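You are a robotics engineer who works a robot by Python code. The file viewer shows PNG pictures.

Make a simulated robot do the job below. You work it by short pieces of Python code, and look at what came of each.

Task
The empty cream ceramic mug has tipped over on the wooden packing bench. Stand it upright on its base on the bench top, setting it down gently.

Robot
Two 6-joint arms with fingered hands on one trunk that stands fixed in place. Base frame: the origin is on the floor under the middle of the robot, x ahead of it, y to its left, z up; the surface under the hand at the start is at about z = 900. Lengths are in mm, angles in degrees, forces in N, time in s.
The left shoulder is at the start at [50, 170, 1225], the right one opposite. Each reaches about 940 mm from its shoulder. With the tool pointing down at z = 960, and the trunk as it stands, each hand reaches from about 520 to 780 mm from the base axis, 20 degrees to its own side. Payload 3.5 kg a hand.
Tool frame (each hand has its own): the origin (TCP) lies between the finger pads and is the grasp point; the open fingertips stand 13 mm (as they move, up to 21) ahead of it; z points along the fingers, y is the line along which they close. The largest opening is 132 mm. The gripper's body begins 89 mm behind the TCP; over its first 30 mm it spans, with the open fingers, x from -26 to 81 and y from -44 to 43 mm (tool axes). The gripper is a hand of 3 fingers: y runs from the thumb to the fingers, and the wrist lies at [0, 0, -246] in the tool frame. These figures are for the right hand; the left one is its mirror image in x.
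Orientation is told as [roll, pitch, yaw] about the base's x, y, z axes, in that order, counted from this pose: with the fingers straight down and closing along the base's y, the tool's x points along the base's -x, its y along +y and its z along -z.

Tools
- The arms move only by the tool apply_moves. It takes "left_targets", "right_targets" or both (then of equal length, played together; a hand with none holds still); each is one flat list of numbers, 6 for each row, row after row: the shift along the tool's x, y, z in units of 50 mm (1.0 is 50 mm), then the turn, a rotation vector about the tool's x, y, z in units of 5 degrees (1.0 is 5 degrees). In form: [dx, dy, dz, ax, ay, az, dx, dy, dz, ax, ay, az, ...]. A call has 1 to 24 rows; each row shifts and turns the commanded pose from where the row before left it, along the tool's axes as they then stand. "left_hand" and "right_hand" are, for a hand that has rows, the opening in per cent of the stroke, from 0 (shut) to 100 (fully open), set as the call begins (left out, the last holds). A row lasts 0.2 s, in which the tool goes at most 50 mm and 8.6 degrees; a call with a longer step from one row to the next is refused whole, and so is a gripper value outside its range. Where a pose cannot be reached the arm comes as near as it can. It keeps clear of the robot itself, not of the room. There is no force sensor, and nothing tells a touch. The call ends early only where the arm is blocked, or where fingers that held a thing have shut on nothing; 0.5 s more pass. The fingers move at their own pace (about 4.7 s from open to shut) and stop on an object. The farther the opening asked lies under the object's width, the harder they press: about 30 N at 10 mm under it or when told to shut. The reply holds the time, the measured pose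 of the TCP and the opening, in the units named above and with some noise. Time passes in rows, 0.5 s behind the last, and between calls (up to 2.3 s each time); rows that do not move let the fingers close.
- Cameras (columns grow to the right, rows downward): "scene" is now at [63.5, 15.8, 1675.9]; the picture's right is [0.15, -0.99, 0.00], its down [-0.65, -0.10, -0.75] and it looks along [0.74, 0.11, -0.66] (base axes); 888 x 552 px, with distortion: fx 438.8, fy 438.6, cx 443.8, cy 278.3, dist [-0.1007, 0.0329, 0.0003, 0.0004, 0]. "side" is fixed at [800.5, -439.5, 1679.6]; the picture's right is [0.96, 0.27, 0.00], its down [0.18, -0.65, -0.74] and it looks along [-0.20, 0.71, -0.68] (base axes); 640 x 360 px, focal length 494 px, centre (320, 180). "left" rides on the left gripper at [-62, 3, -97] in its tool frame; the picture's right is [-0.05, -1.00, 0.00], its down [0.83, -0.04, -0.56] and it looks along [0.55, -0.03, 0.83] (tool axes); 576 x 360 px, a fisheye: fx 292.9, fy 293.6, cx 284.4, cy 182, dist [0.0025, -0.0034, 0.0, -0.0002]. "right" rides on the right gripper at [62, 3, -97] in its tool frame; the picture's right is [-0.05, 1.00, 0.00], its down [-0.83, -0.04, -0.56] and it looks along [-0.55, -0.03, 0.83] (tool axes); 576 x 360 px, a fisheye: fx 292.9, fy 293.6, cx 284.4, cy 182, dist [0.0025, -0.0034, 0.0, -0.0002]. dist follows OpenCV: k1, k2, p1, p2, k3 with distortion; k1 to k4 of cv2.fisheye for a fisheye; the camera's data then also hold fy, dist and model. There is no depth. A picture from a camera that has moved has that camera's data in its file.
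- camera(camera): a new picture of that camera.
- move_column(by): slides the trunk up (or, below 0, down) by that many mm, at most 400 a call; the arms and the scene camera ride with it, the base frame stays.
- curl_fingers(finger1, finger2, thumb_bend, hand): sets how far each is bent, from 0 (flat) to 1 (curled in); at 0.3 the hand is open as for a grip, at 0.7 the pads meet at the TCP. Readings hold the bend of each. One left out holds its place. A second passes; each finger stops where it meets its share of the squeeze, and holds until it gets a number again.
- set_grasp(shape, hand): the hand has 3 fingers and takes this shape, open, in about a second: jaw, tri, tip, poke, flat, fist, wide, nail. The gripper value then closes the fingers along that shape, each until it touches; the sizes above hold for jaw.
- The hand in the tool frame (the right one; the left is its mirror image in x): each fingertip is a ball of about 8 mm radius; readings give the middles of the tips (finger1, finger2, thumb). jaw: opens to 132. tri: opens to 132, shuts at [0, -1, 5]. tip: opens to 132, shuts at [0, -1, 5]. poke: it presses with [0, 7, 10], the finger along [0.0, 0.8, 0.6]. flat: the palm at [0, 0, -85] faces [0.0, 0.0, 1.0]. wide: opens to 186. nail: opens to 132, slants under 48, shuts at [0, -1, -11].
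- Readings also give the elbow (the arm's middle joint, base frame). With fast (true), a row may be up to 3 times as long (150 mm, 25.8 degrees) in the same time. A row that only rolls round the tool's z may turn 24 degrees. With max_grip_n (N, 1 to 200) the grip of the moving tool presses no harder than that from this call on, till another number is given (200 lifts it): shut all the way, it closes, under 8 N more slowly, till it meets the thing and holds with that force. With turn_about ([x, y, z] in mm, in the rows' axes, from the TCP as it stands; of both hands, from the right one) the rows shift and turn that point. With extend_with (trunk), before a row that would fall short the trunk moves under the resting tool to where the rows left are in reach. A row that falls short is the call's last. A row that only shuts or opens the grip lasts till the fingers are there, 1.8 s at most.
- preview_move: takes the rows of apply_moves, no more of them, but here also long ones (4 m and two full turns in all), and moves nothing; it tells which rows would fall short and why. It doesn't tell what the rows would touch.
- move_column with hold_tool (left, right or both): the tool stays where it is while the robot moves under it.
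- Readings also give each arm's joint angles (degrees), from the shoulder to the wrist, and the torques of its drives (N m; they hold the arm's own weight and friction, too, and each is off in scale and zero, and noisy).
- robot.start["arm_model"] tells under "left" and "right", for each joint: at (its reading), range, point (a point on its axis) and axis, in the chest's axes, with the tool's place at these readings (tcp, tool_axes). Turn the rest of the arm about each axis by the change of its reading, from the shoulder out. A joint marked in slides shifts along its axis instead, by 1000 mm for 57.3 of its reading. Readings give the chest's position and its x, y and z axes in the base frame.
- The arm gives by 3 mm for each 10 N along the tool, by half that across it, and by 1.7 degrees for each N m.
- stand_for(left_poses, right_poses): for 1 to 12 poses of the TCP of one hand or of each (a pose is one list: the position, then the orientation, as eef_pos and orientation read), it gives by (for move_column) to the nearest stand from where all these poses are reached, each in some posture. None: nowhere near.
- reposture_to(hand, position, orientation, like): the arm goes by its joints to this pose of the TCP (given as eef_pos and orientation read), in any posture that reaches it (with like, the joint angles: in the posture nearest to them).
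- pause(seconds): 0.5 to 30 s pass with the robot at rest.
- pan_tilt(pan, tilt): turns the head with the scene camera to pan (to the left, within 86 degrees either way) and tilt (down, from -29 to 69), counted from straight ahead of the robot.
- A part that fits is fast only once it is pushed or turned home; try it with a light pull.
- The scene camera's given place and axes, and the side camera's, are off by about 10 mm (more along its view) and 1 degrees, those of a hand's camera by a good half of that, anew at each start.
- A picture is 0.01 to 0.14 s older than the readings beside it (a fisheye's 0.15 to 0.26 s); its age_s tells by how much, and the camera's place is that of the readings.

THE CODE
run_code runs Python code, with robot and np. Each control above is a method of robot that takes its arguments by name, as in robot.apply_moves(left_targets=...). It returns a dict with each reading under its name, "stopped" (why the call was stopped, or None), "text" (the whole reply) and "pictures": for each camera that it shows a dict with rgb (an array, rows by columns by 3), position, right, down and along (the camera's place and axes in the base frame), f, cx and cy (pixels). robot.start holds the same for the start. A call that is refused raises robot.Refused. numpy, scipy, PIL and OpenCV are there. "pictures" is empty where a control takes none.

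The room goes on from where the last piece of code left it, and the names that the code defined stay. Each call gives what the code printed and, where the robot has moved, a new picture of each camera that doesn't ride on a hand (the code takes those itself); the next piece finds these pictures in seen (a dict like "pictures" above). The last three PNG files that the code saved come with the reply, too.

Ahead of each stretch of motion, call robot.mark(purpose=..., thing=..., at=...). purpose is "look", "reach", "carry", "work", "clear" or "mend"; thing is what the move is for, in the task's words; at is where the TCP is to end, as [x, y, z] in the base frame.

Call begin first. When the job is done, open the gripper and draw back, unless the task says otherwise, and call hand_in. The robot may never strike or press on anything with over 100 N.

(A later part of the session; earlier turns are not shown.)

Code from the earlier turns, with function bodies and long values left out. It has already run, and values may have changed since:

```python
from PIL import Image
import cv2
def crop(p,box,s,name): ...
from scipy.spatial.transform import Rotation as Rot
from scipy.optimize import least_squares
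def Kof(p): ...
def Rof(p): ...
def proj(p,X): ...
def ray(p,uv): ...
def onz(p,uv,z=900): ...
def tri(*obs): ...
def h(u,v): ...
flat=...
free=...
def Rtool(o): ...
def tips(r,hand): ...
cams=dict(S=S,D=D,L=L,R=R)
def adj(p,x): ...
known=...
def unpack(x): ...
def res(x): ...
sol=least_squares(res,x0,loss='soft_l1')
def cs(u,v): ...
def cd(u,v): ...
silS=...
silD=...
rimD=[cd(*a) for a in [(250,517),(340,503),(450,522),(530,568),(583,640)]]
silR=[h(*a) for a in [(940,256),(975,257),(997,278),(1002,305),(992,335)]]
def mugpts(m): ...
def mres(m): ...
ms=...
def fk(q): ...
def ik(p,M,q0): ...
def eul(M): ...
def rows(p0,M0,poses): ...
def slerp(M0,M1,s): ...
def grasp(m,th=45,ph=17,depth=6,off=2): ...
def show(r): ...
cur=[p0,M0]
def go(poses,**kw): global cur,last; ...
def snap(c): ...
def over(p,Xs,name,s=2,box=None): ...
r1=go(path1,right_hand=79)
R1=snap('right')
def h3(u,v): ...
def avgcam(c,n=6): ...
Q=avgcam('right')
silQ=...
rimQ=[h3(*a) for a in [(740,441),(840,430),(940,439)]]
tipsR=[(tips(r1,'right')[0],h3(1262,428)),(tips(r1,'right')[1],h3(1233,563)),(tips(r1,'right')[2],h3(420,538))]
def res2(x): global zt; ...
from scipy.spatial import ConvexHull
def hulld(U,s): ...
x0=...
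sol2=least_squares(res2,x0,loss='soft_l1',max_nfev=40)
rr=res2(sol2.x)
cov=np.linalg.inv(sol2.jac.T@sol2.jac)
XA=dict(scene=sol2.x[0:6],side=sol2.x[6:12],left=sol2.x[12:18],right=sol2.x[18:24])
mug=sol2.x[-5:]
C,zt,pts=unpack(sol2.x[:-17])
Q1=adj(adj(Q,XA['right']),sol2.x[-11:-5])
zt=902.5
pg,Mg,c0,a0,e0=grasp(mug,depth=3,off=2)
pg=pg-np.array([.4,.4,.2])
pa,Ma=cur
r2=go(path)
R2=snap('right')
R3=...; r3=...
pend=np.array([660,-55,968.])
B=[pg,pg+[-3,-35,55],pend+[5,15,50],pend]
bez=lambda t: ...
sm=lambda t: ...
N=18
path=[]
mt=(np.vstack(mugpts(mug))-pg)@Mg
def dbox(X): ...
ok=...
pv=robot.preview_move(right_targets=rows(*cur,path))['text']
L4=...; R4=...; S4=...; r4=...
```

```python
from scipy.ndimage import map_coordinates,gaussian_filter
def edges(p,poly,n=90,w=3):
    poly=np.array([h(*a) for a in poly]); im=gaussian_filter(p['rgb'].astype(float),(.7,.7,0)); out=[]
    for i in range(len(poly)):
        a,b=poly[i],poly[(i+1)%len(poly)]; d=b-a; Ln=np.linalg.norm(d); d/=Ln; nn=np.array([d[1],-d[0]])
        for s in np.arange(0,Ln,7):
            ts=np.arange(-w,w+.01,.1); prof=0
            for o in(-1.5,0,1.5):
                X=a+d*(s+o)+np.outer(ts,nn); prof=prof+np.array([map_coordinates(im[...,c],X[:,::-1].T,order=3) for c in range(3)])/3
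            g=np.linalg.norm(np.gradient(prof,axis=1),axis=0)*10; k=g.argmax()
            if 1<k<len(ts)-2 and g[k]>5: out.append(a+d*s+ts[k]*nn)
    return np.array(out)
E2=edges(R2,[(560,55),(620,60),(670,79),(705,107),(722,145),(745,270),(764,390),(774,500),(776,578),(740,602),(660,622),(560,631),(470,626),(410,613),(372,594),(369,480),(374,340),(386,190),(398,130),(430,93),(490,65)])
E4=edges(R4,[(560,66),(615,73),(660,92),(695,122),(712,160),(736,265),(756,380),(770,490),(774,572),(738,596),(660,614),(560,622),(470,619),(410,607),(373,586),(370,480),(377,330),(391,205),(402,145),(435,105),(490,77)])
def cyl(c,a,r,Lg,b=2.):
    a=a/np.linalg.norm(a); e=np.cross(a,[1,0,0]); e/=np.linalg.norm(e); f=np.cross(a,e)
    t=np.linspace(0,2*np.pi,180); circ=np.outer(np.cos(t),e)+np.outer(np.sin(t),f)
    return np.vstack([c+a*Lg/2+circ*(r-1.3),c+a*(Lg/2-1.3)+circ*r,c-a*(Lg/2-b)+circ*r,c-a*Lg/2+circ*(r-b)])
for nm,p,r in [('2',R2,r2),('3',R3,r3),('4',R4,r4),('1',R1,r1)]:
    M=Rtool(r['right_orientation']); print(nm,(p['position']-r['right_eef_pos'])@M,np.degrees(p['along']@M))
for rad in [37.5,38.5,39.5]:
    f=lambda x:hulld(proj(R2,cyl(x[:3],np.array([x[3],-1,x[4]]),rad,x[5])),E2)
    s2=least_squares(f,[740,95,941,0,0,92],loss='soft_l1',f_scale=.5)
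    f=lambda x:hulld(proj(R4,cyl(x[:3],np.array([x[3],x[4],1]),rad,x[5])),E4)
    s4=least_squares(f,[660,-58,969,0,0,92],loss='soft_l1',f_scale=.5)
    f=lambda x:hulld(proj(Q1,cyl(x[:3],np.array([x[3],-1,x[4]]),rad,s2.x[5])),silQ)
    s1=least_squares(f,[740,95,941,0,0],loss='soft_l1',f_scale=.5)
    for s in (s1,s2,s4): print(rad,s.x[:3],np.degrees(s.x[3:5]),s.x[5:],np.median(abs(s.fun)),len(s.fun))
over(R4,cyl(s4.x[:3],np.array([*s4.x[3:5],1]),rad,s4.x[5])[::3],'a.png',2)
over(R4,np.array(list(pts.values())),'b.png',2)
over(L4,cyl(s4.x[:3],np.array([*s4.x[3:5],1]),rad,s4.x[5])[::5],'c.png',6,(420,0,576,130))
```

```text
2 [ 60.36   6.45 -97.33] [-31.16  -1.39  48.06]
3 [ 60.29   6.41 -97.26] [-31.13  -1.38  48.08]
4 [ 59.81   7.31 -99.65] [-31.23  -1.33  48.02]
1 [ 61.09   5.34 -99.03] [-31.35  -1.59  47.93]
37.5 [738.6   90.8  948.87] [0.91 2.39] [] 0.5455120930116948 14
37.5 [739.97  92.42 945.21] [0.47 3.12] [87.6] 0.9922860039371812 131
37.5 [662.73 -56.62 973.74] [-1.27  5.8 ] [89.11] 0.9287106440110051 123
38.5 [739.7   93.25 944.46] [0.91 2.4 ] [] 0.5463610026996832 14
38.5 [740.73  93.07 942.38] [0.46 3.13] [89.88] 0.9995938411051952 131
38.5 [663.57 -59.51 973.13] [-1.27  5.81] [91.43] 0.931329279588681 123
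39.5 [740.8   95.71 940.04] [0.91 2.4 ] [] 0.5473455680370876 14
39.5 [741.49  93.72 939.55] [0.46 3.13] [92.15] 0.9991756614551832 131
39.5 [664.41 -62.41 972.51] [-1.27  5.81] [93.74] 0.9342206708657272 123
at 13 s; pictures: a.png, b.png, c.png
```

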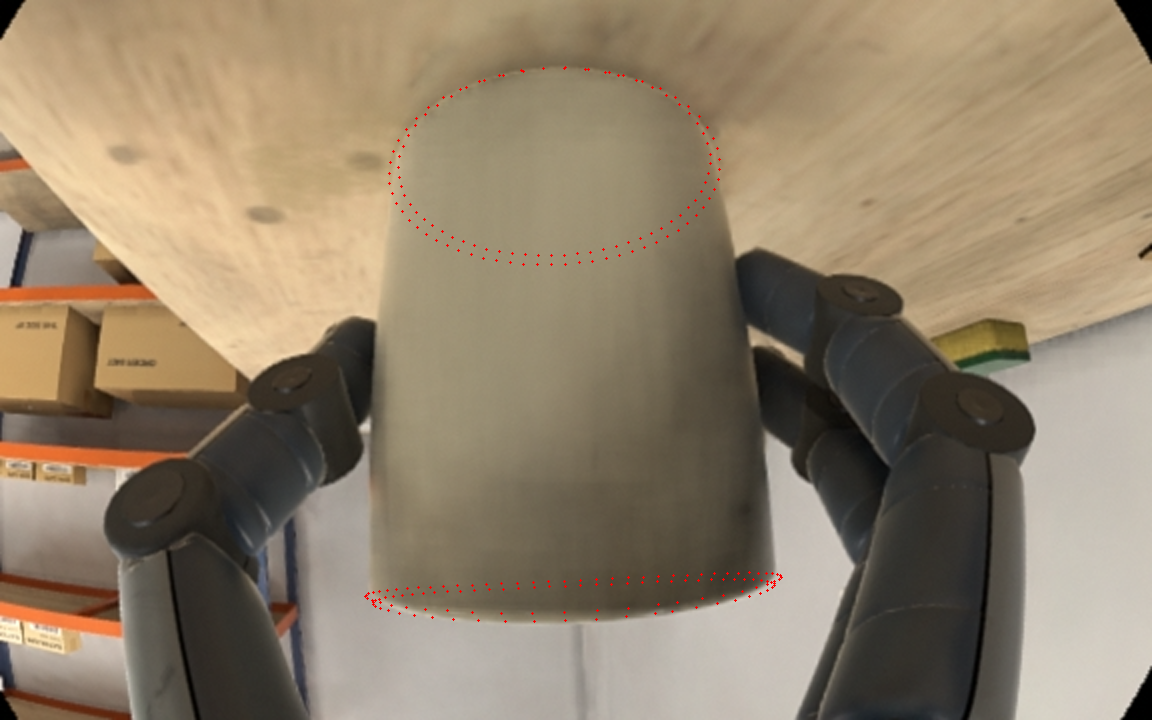

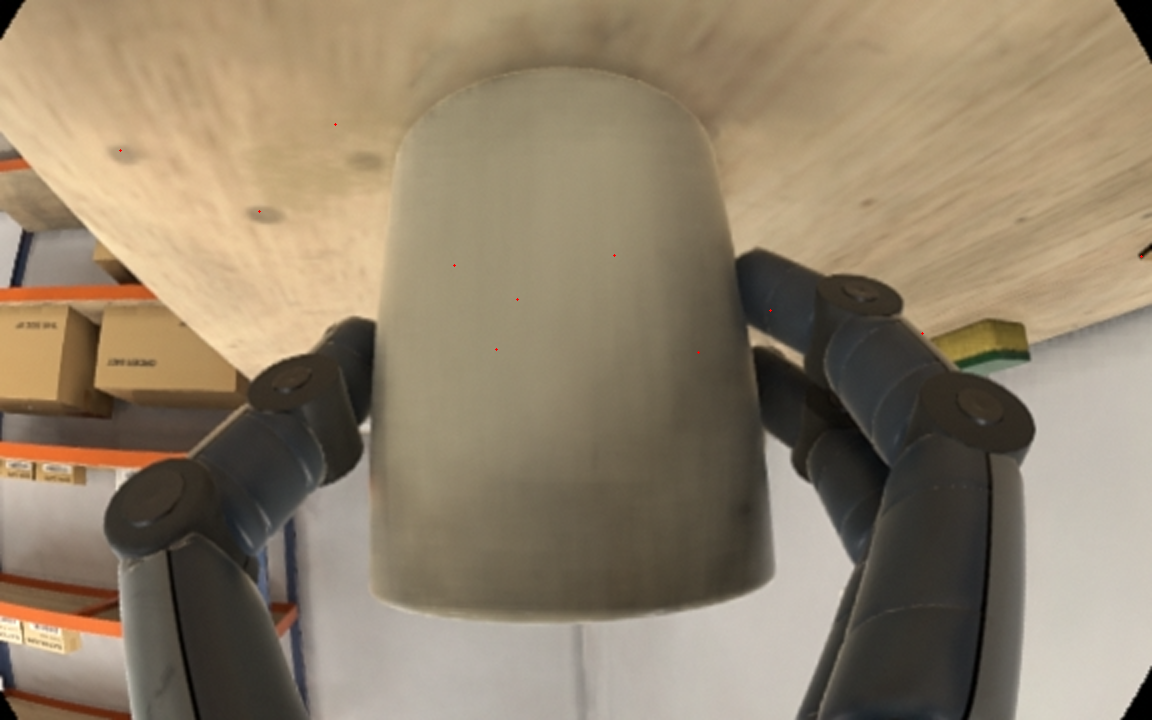

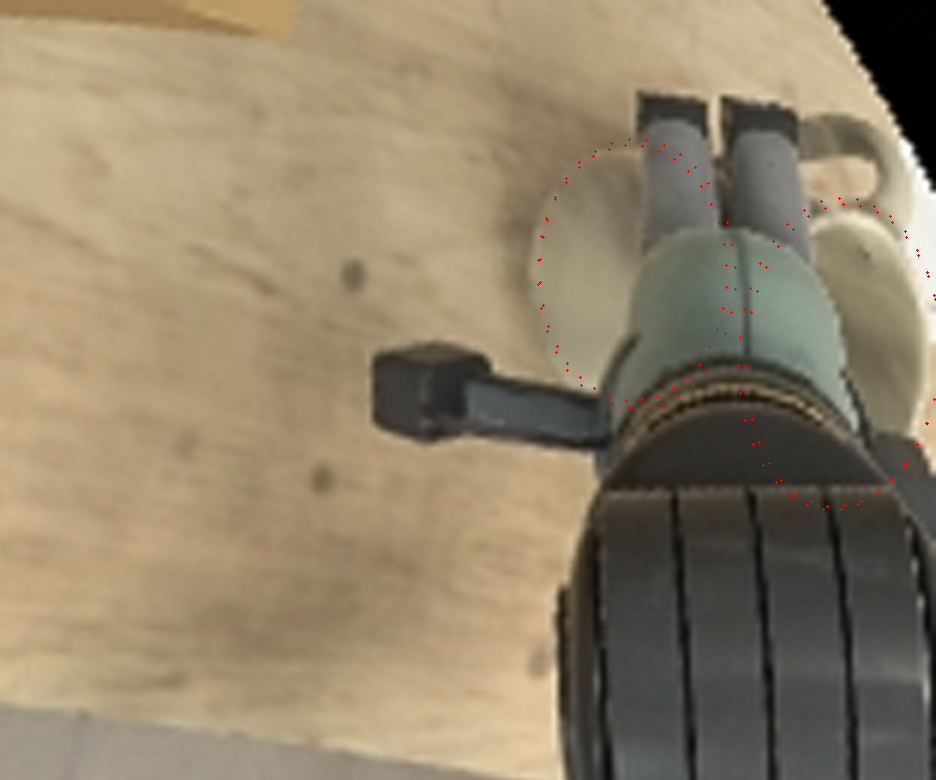

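```python
def norm_uv(p,uv):
    uv=np.array(uv,float).reshape(-1,1,2)
    if p.get('model')=='fisheye': return cv2.fisheye.undistortPoints(uv,Kof(p),np.array(p['dist'],float))[:,0]*p['f']
    return cv2.undistortPoints(uv,Kof(p),np.array(p.get('dist',np.zeros(5)),float))[:,0]*p['f']
def pin(p,X):
    c=(X-p['position'])@Rof(p).T; return c[:,:2]/c[:,2:]*p['f']
sil=lambda p,X,E:hulld(pin(p,X),norm_uv(p,E))
for rad in [37.5,38.5]:
    s2=least_squares(lambda x:sil(R2,cyl(x[:3],np.array([x[3],-1,x[4]]),rad,x[5],x[6]),E2),[740,95,941,0,0,92,2],loss='soft_l1',f_scale=.5)
    s4=least_squares(lambda x:sil(R4,cyl(x[:3],np.array([x[3],x[4],1]),rad,x[5],s2.x[6]),E4),[660,-58,969,0,0,92],loss='soft_l1',f_scale=.5)
    s1=least_squares(lambda x:sil(Q1,cyl(x[:3],np.array([x[3],-1,x[4]]),rad,s2.x[5],s2.x[6]),silQ),[740,95,941,0,0],loss='soft_l1',f_scale=.5)
    for s in (s1,s2,s4): print(rad,s.x[:3],np.degrees(s.x[3:5]),s.x[5:],np.median(abs(s.fun)),len(s.fun))
# joint
flat['k3'].pop('Q',None)
for k,uv in dict(k7=(67,52),bnb=(322,161),bfb=(935,246),d1=(1074,376),d2=(1106,376),c1=(1042,614),c2=(1063,665),c3=(1112,493)).items(): flat[k]['G']=h(*uv)
for k,uv in dict(k4=(124,154),k1=(264,214)).items(): flat[k]['H']=h(*uv)
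flat['k3']=dict(S=(400+708.5/5-.5,240+692.5/5-.5),R=h(720,133),H=h(365,160))
flat['k1']['Q']=h3(73,1037) if np.linalg.norm(proj(Q1,pts['k1'])[0]-h3(73,1037))<15 else None
if flat['k1']['Q'] is None: del flat['k1']['Q']
print({k:proj(Q1,pts[k])[0]*3 for k in ['k1','k2','k3','k4','k5','k6']})
print({k:proj(R4,pts[k])[0]*2 for k in ['k1','k2','k3','k4','k5','k6']})
```

```text
37.5 [739.45  93.2  945.43] [0.84 2.9 ] [] 0.23220139466983802 14
37.5 [740.9   93.42 942.  ] [0.42 3.2 ] [91.41  1.51] 0.2600066908208447 131
37.5 [663.56 -59.56 972.81] [-1.25  5.9 ] [92.42] 0.46951130747297043 123
38.5 [740.55  97.07 940.85] [0.84 2.9 ] [] 0.23058909850895315 14
38.5 [741.68  95.45 939.  ] [0.42 3.2 ] [96.5   4.21] 0.256664867024341 131
38.5 [664.46 -62.68 970.82] [-1.25  5.9 ] [97.54] 0.4694345926384642 123
{'k1': array([ 203.22, 1205.87]), 'k2': array([ 492.42, 1366.26]), 'k3': array([ 278.31, 1043.24]), 'k4': array([  62.82, 1037.32]), 'k5': array([370.19, 647.65]), 'k6': array([164.19, 648.19])}
{'k1': array([258.34, 210.82]), 'k2': array([453.91, 264.02]), 'k3': array([334.03, 123.04]), 'k4': array([119.63, 149.87]), 'k5': array([ 508.88, -226.87]), 'k6': array([ 137.86, -197.62])}
at 13 s; pictures: none, as the robot has not moved
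```

```python
flat['k5'].pop('Q',None); flat['k6']['Q']=h3(175,650); flat['k4']['Q']=h3(73,1037)
flat['k3']=dict(S=(400+708.5/5-.5,240+692.5/5-.5),R=h(720,133),H=h(365,160))
def cone(c,a,r1_,r0_,Lg,b=2.):
    a=a/np.linalg.norm(a); e=np.cross(a,[1,0,0]); e/=np.linalg.norm(e); f=np.cross(a,e)
    t=np.linspace(0,2*np.pi,120); circ=np.outer(np.cos(t),e)+np.outer(np.sin(t),f)
    return np.vstack([c+a*Lg/2+circ*(r1_-1.3),c+a*(Lg/2-1.3)+circ*r1_,c-a*(Lg/2-b)+circ*r0_,c-a*Lg/2+circ*(r0_-b)])
c5=lambda ox,oy,l:[(ox+(u+.5)/5-.5,oy+(v+.5)/5-.5) for u,v in l]
silS4=c5(400,240,[(640,361),(575,385),(553,430),(744,440),(736,510),(720,590),(690,628),(640,641)])
silD4=c5(200,200,[(495,521),(420,541),(570,543),(615,595),(372,595),(362,650),(369,720),(377,790),(624,650),(624,710)])
def res3(x,dbg=False):
    C,z,pts=unpack(x[:NB]); y=x[NB:]; out=list(y[:24]/np.tile([.9,.9,.9,.15,.15,.15],4))
    C['R']=adj(C['R'],y[:6])
    for i,(c,p) in enumerate([('Q',adj(Q,XA['right'])),('G',R2),('H',R4)]): C[c]=adj(adj(p,x[18:24]-XA['right']),y[6+6*i:12+6*i])
    for i,c in enumerate(cams):
        s=1 if c in 'SD' else .55
        out+=list(x[6*i:6*i+3]/np.array([6,6,15])/s)+list(x[6*i+3:6*i+6]/.6/s)
    for k,o in {**flat,**free}.items():
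        for c,uv in o.items():
            d=proj(C[c],pts[k]+[0,0,2 if k[0] in 'cd' and len(k)==2 else 0])[0]-uv; out+=list(d/.7)
            if dbg and np.linalg.norm(d)>1.5: print(k,c,d)
    for X,o in known:
        for c,uv in o.items(): out+=list((proj(C[c],X)[0]-uv)/1.5)
    for X,uv in tipsR: out+=list((proj(C['Q'],X)[0]-uv)/2.5)
    ra,rb,Lg,mx,my,yaw=y[24:30]; tp=(ra-rb)/Lg
    W=cone(np.array([mx,my,z+(ra+rb)/2]),np.array([np.radians(yaw),-1,tp]),ra,rb,Lg)
    for c,s,w in [('S',silS,.6),('D',silD,.6),('R',silR,1),('Q',silQ,.6),('G',E2,1)]:
        d=sil(C[c],W,s); out+=list(d/w)
        if dbg: print(c,np.mean(d),np.std(d))
    W=cone(y[30:33],np.array([*np.radians(y[33:35]),1]),ra,rb,Lg)
    for c,s,w in [('S',silS4,.6),('D',silD4,.6),('H',E4,1)]:
        d=sil(C[c],W,s); out+=list(d/w)
        if dbg: print(c,np.mean(d),np.std(d))
    if dbg: return C,W
    return np.array(out)
pts['k3']=np.array([620,-105,902.])
xb=np.r_[sol2.x[:25],np.concatenate([pts[k][:2] for k in flat]),np.concatenate([pts[k] for k in free])]; NB=len(xb)
sol3=least_squares(res3,np.r_[xb,np.zeros(24),39,37,93,741,95,.7,663,-60,971,-1,4],loss='soft_l1',max_nfev=25)
C3,W4=res3(sol3.x,True); sd=np.sqrt(np.diag(np.linalg.inv(sol3.jac.T@sol3.jac)))
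print(sol3.x[:24].reshape(4,6),sol3.x[24],sd[24]);print(sol3.x[NB:NB+24].reshape(4,6));print(sol3.x[NB+24:],sd[NB+24:]); print('gap min, mean',W4[:,2].min()-sol3.x[24],W4[-120:,2].mean()-sol3.x[24])
over({**C3['S'],'rgb':S4['rgb']},W4[::3],'a.png',10,(490,295,570,385));over(C3['H'],W4[::3],'b.png',2)
```

```text
S -0.17524794719226908 0.4402358095507803
D -0.1510020008540271 0.28208478448360674
R -0.0889460665651299 0.11425112170744946
Q 0.1455118288526332 0.33249698502638286
G -0.01994105040848192 0.9651553032881066
S 0.15253681445013534 0.35872743594636797
D -0.09939119494140698 0.4095806058834264
H -0.06831694609838046 0.794847223043578
[[  0.93   3.6  -34.84  -0.66  -0.89   0.29]
 [  0.28   0.66  15.02  -0.05   0.34   0.61]
 [ -0.11  -0.44  -0.13  -0.02  -0.     0.49]
 [  2.69   0.07   0.21   0.36   0.26   0.14]] 901.3497834389036 1.278669083950635
[[ 0.56  0.34 -0.14 -0.01  0.05  0.03]
 [ 0.02  0.12  0.63  0.03  0.07 -0.05]
 [ 0.13  0.29 -1.41  0.   -0.06 -0.03]
 [-0.55 -1.17  0.42  0.04 -0.01  0.07]]
[ 39.67  37.92  94.45 740.75  95.94   1.06 663.39 -62.86 968.45  -0.63   3.23] [0.17 0.17 0.39 0.78 0.75 0.19 0.89 0.72 1.23 0.23 0.27]
gap min, mean 17.90053964793981 19.941094737476988
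at 13 s; pictures: a.png, b.png
```

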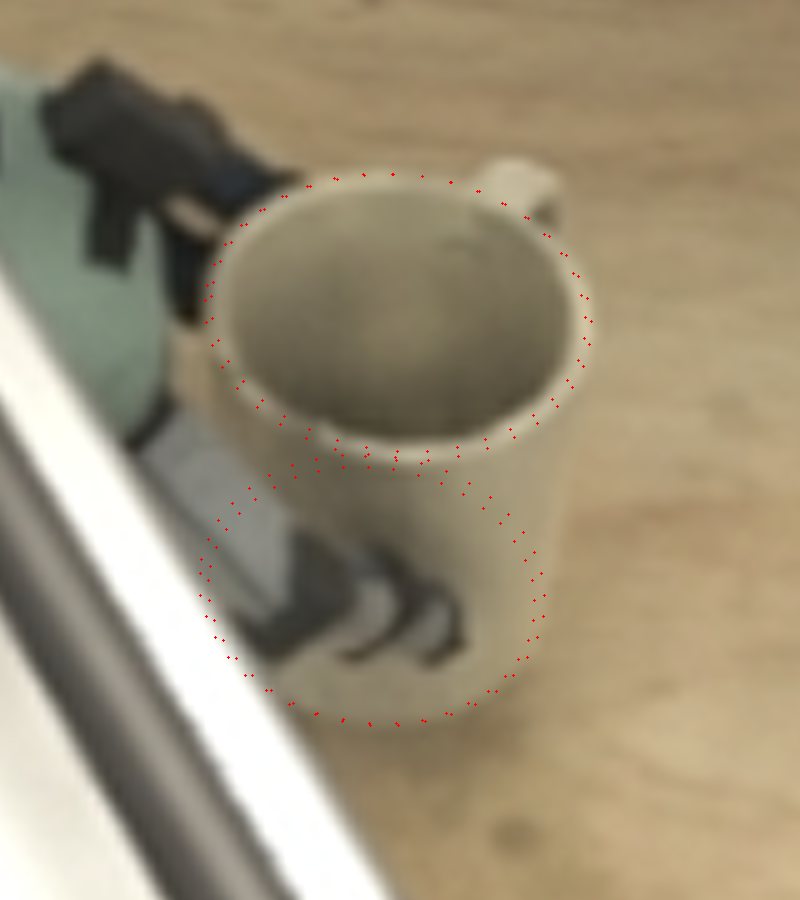

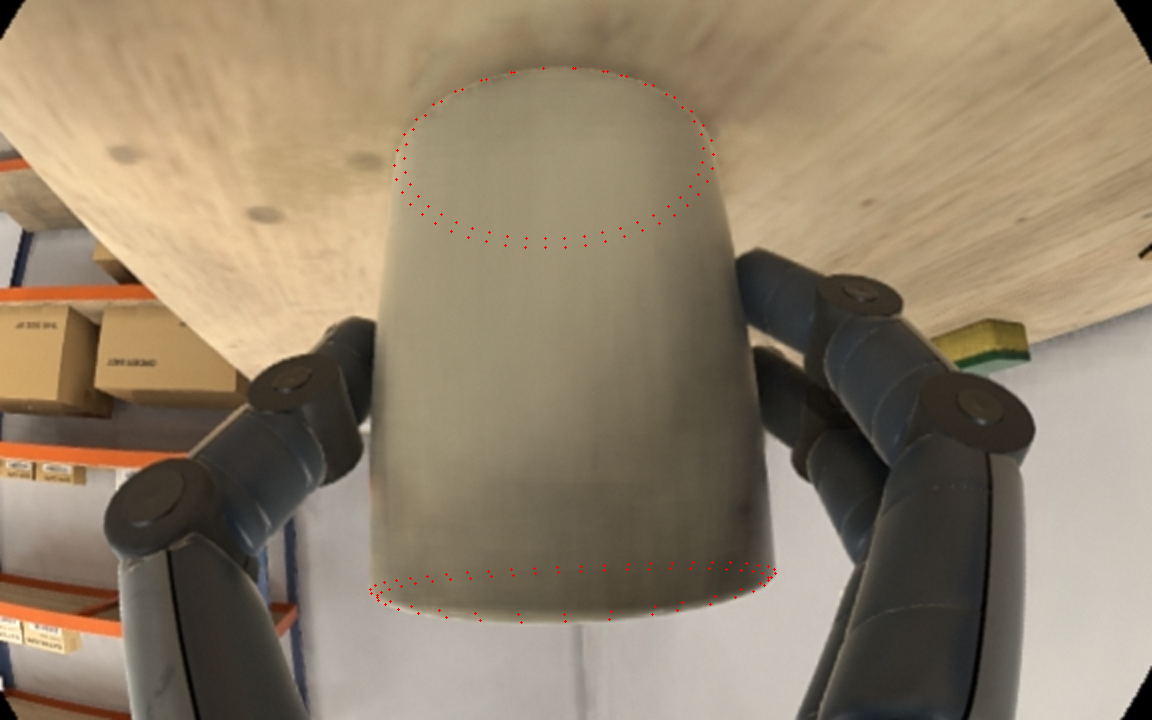

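```python
y=sol3.x[NB:]; ax=np.array([*np.radians(y[33:35]),1]); ax/=np.linalg.norm(ax); rv=np.cross(ax,[0,0,1]); cm=y[30:33]
pa,Ma=cur; path=[]; d=np.array(r4['right_eef_pos'])-cm
for s,dz in [(.3,4),(.65,8.5),(.9,12.5),(1,15.5),(1,17.5),(1,19),(1,20),(1,21)]:
    T=Rot.from_rotvec(rv*s).as_matrix(); path.append((pa+T@d-d-[0,0,dz],T@Ma))
robot.mark(purpose='carry',thing='cream ceramic mug',at=[float(v) for v in path[-1][0]])
r5=go(path)
XA=dict(scene=sol3.x[0:6],side=sol3.x[6:12],left=sol3.x[12:18],right=sol3.x[18:24]); zt=sol3.x[24]
R5=snap('right');S5=snap('scene');D5=snap('side')
W=cone(np.r_[cm[:2],zt+y[26]/2],np.array([0,0,1.]),*y[24:27])
over(R5,W[::3],'a.png',2);over(S5,W[::3],'b.png',10,(490,295,570,385))
Image.fromarray(np.vstack([R4['rgb'][:110,150:410],R5['rgb'][:110,150:410]])).resize((1040,880),Image.BICUBIC).save('c.png')
```

```text
{'stopped': None, 't': 14.5, 'right_eef_pos': [659.1, -55.5, 950.4], 'right_orientation': [0.5, -42.2, -72.2], 'right_grip_width': 67.5, 'right_shape': 'jaw', 'right_bend': [0.49, 0.48, 0.5], 'right_fingertips': [[11.8, 42.8, 5.0], [-11.8, 45.0, 5.4], [0.4, -40.7, 4.1]], 'right_joint angles': [-25.9, 81.6, 0.0, 11.8, -41.7, -88.5, 11.5], 'right_joint torques': [-1.59, 16.38, 0.49, -2.38, 0.04, -0.27, 0.03], 'right_elbow': [518.0, 55.0, 1147.8], "right joints allow a turn about the tool's z of": [160.0, -180.0], 'chest position': [-0.4, 1.3, 1223.9]}
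aim [660.01 -55.06 947.37] [  0.55 -41.74 -72.21]
at 15 s; pictures: scene, side, a.png, b.png, c.png
```

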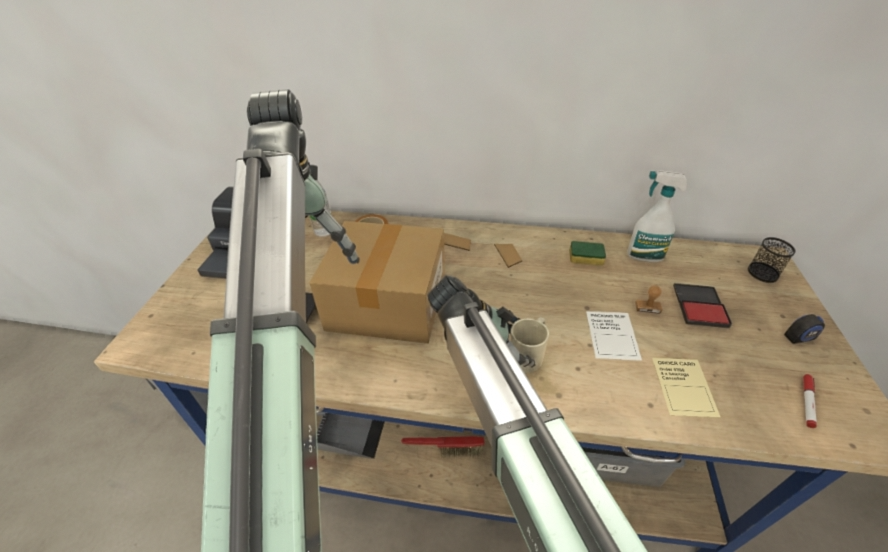

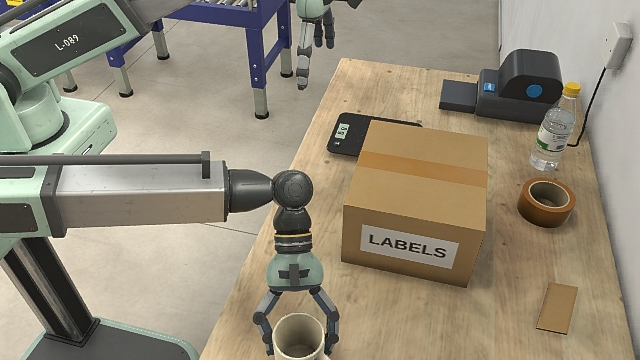

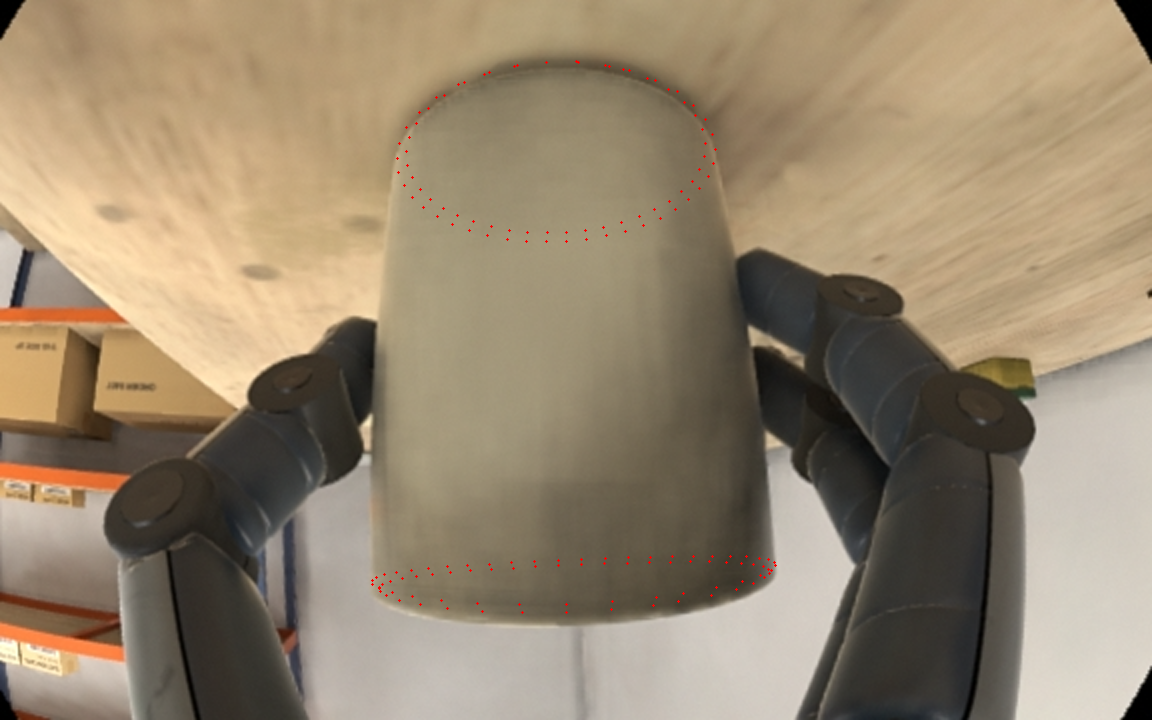

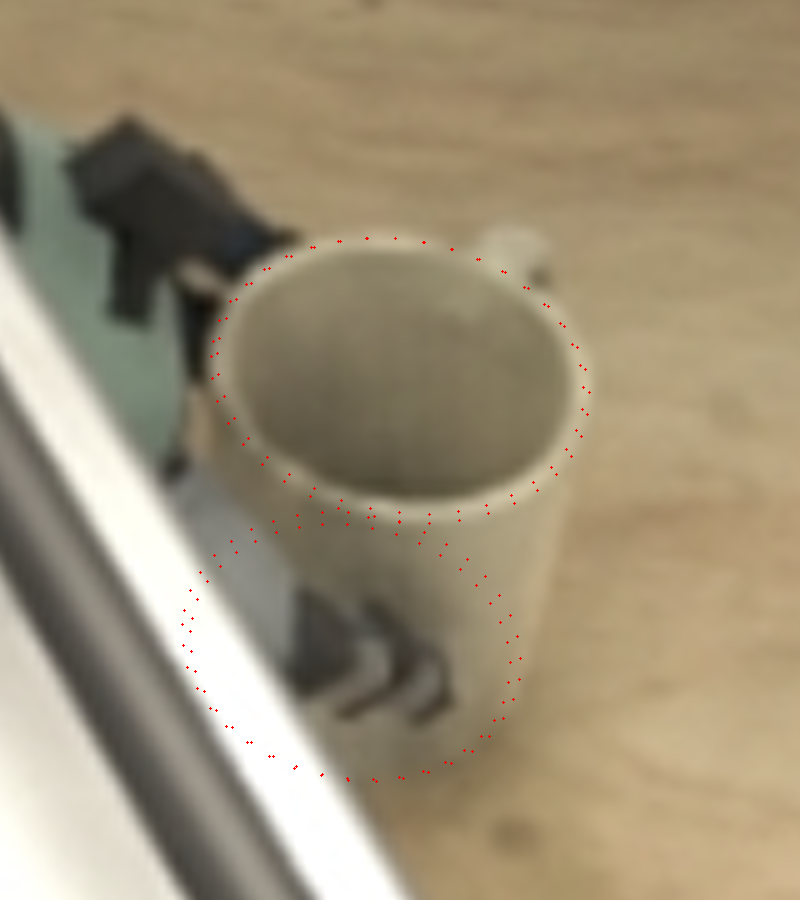

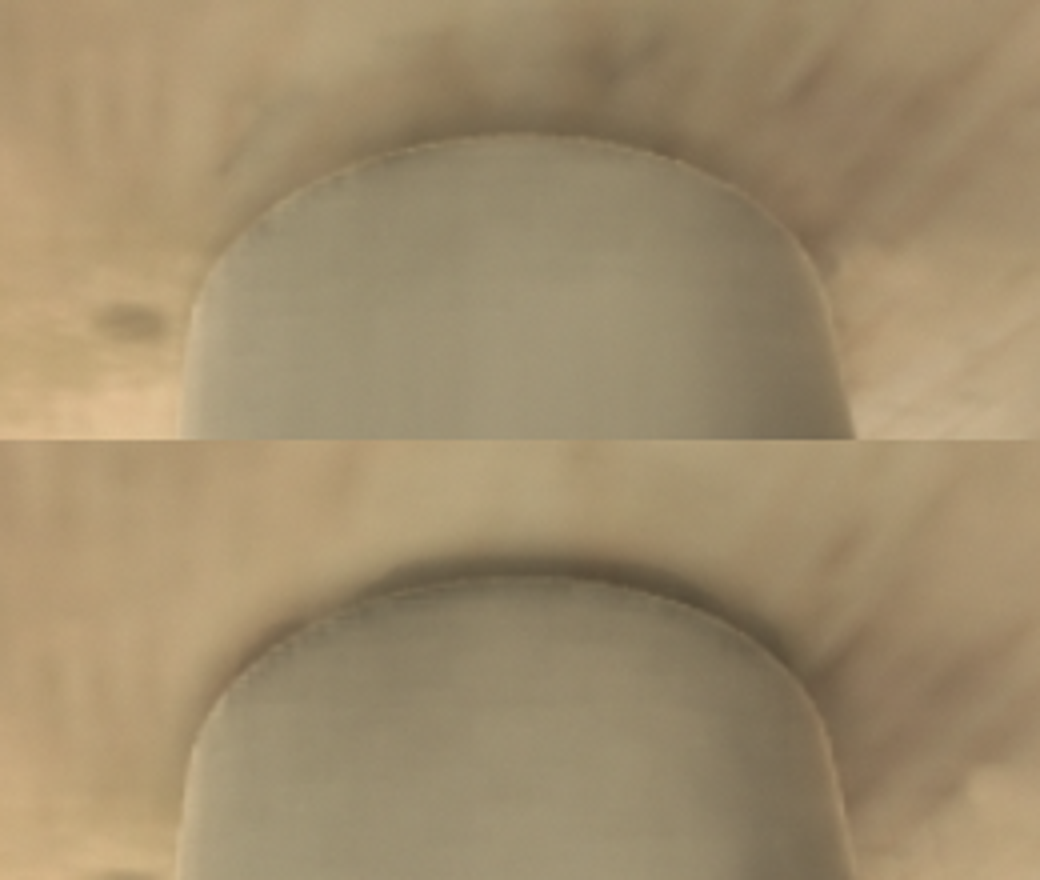

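```python
pa,Ma=cur; pe=pa+[-30,15,170]
robot.mark(purpose='clear',thing='cream ceramic mug',at=[float(v) for v in pe])
r6=go([(pa,Ma)],right_hand=90)
if r6['right_grip_width']>100:
    r7=go([(pa+np.array(d,float),Ma) for d in [(-2,5,10),(-4,12,32),(-7,17,62),(-13,18,97),(-21,17,130),(-27,16,156),(-30,15,170)]],right_hand=100)
over(snap('right'),[],'a.png',2);over(snap('scene'),W[::5],'b.png',8,(470,285,590,395));over(snap('side'),W[::5],'c.png',5,(200,200,420,360))
```

```text
{'stopped': None, 't': 16.0, 'right_eef_pos': [659.2, -55.2, 948.3], 'right_orientation': [0.5, -41.7, -72.1], 'right_grip_width': 119.3, 'right_shape': 'jaw', 'right_bend': [0.34, 0.34, 0.34], 'right_fingertips': [[12.0, 68.2, 5.5], [-11.7, 67.8, 5.7], [-0.1, -67.6, 4.0]], 'right_joint angles': [-25.7, 81.5, 0.0, 11.7, -41.2, -88.2, 11.5], 'right_joint torques': [-0.9, 20.68, 0.68, -1.65, -0.89, -0.28, 0.02], 'right_elbow': [517.7, 56.0, 1148.5], "right joints allow a turn about the tool's z of": [160.0, -180.0], 'chest position': [-0.3, 1.4, 1223.8]}
aim [660.01 -55.06 947.37] [  0.55 -41.74 -72.21]
{'stopped': None, 't': 18.0, 'right_eef_pos': [627.7, -40.8, 1117.6], 'right_orientation': [0.7, -41.5, -72.1], 'right_grip_width': 131.8, 'right_shape': 'jaw', 'right_bend': [0.3, 0.3, 0.3], 'right_fingertips': [[12.5, 74.0, 4.9], [-11.9, 73.1, 5.7], [0.7, -74.8, 3.8]], 'right_joint angles': [-28.4, 97.4, 0.0, 10.4, -41.9, -101.9, 2.9], 'right_joint torques': [-0.72, 20.28, 0.58, 2.4, -1.03, -0.24, -0.04], 'right_elbow': [488.2, 68.7, 1291.6], "right joints allow a turn about the tool's z of": [170.0, -170.0], 'chest position': [-0.3, 1.4, 1223.8]}
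aim [ 630.01  -40.06 1117.37] [  0.55 -41.74 -72.21]
at 18 s; pictures: scene, side, a.png, b.png, c.png
```

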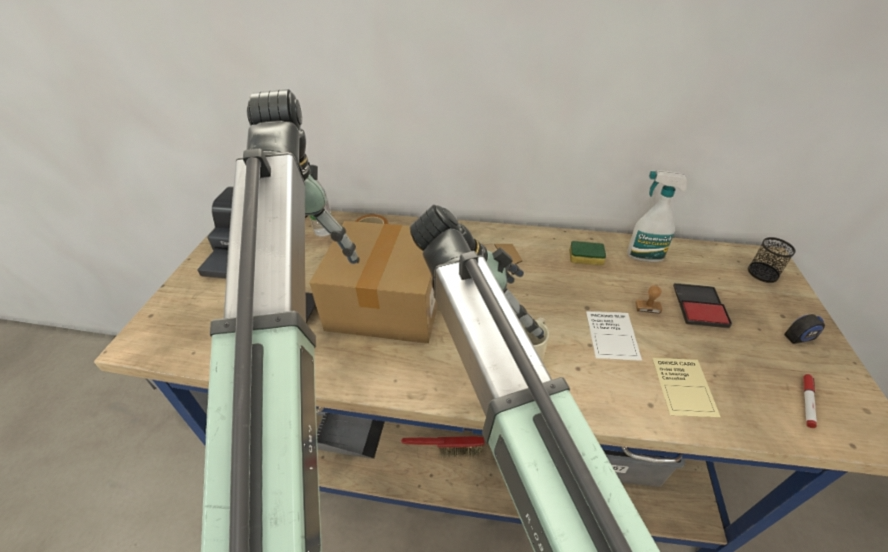

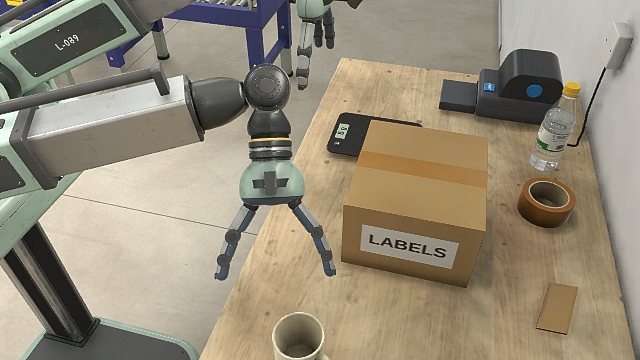

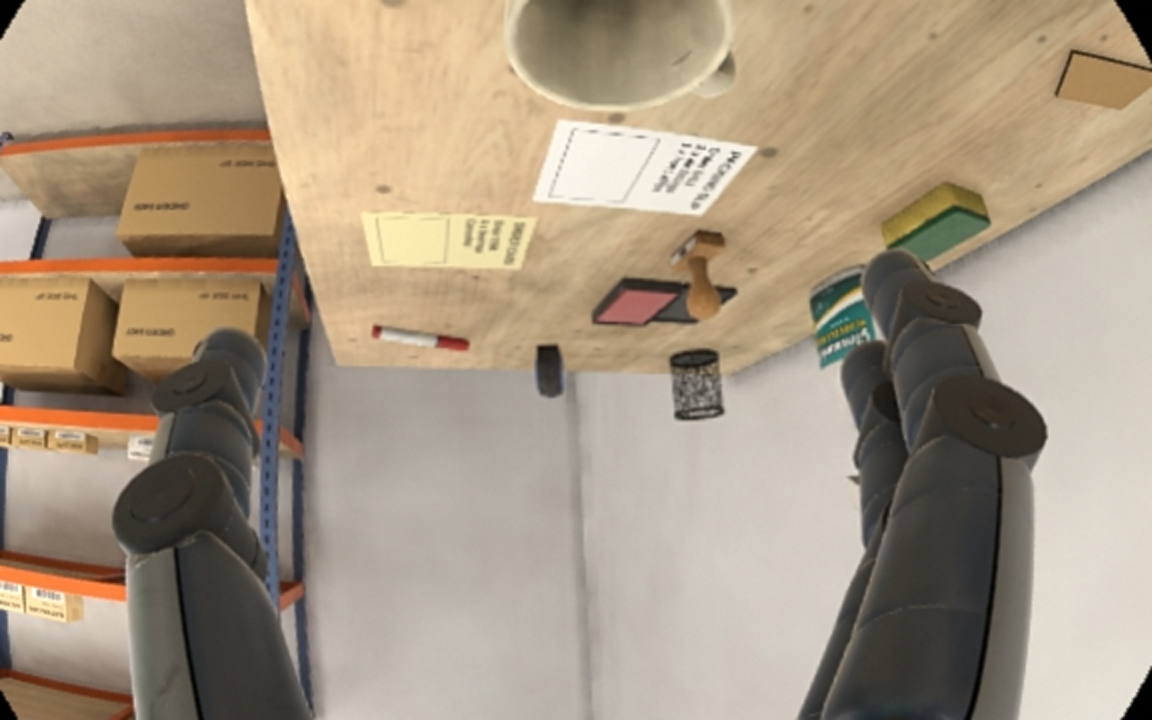

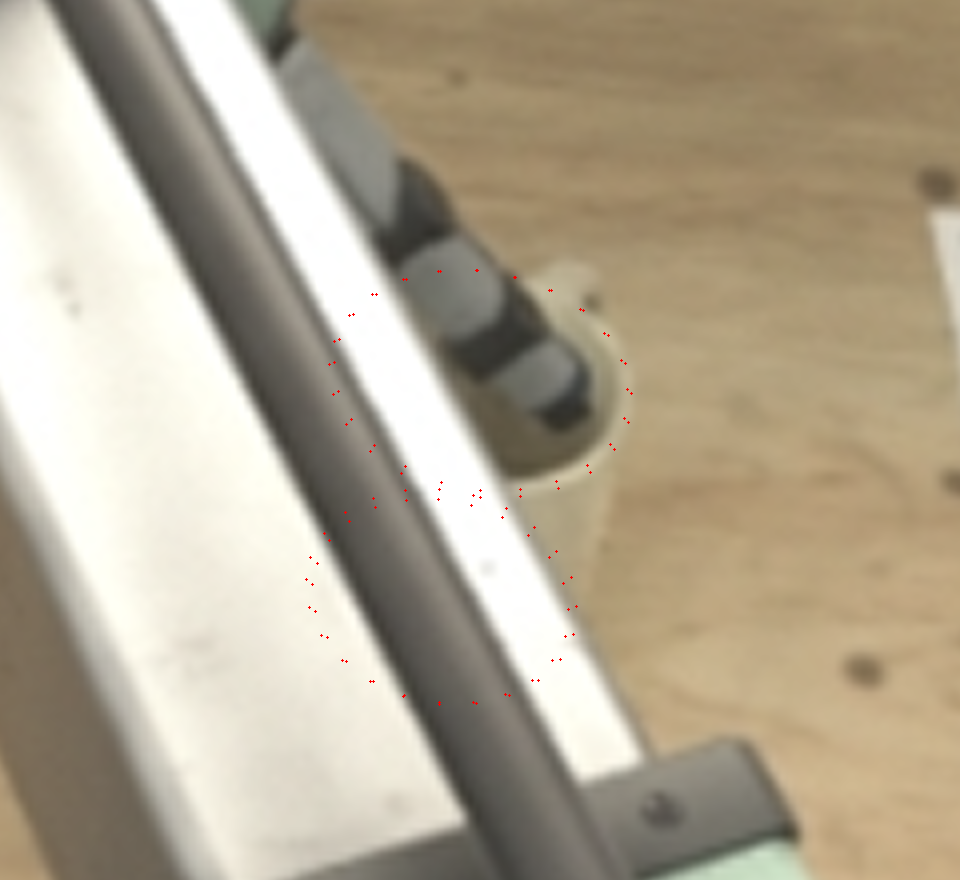

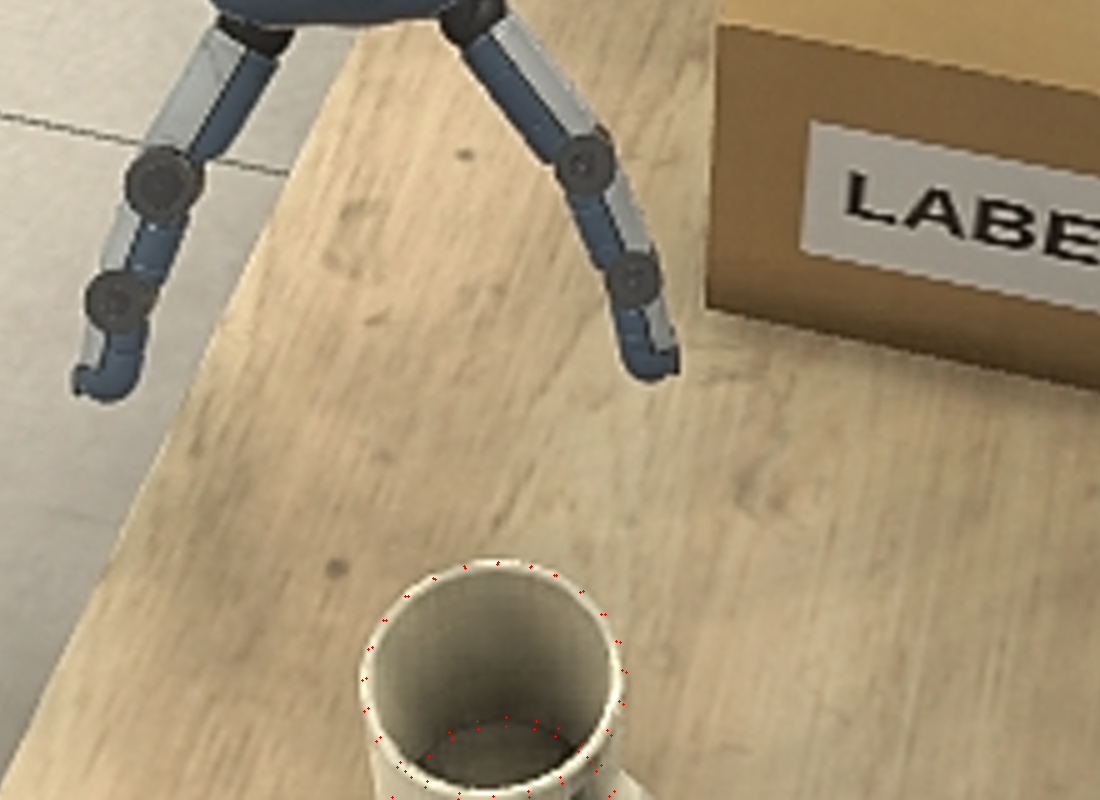

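Request:
hand_in()

```text
Handed in.
```

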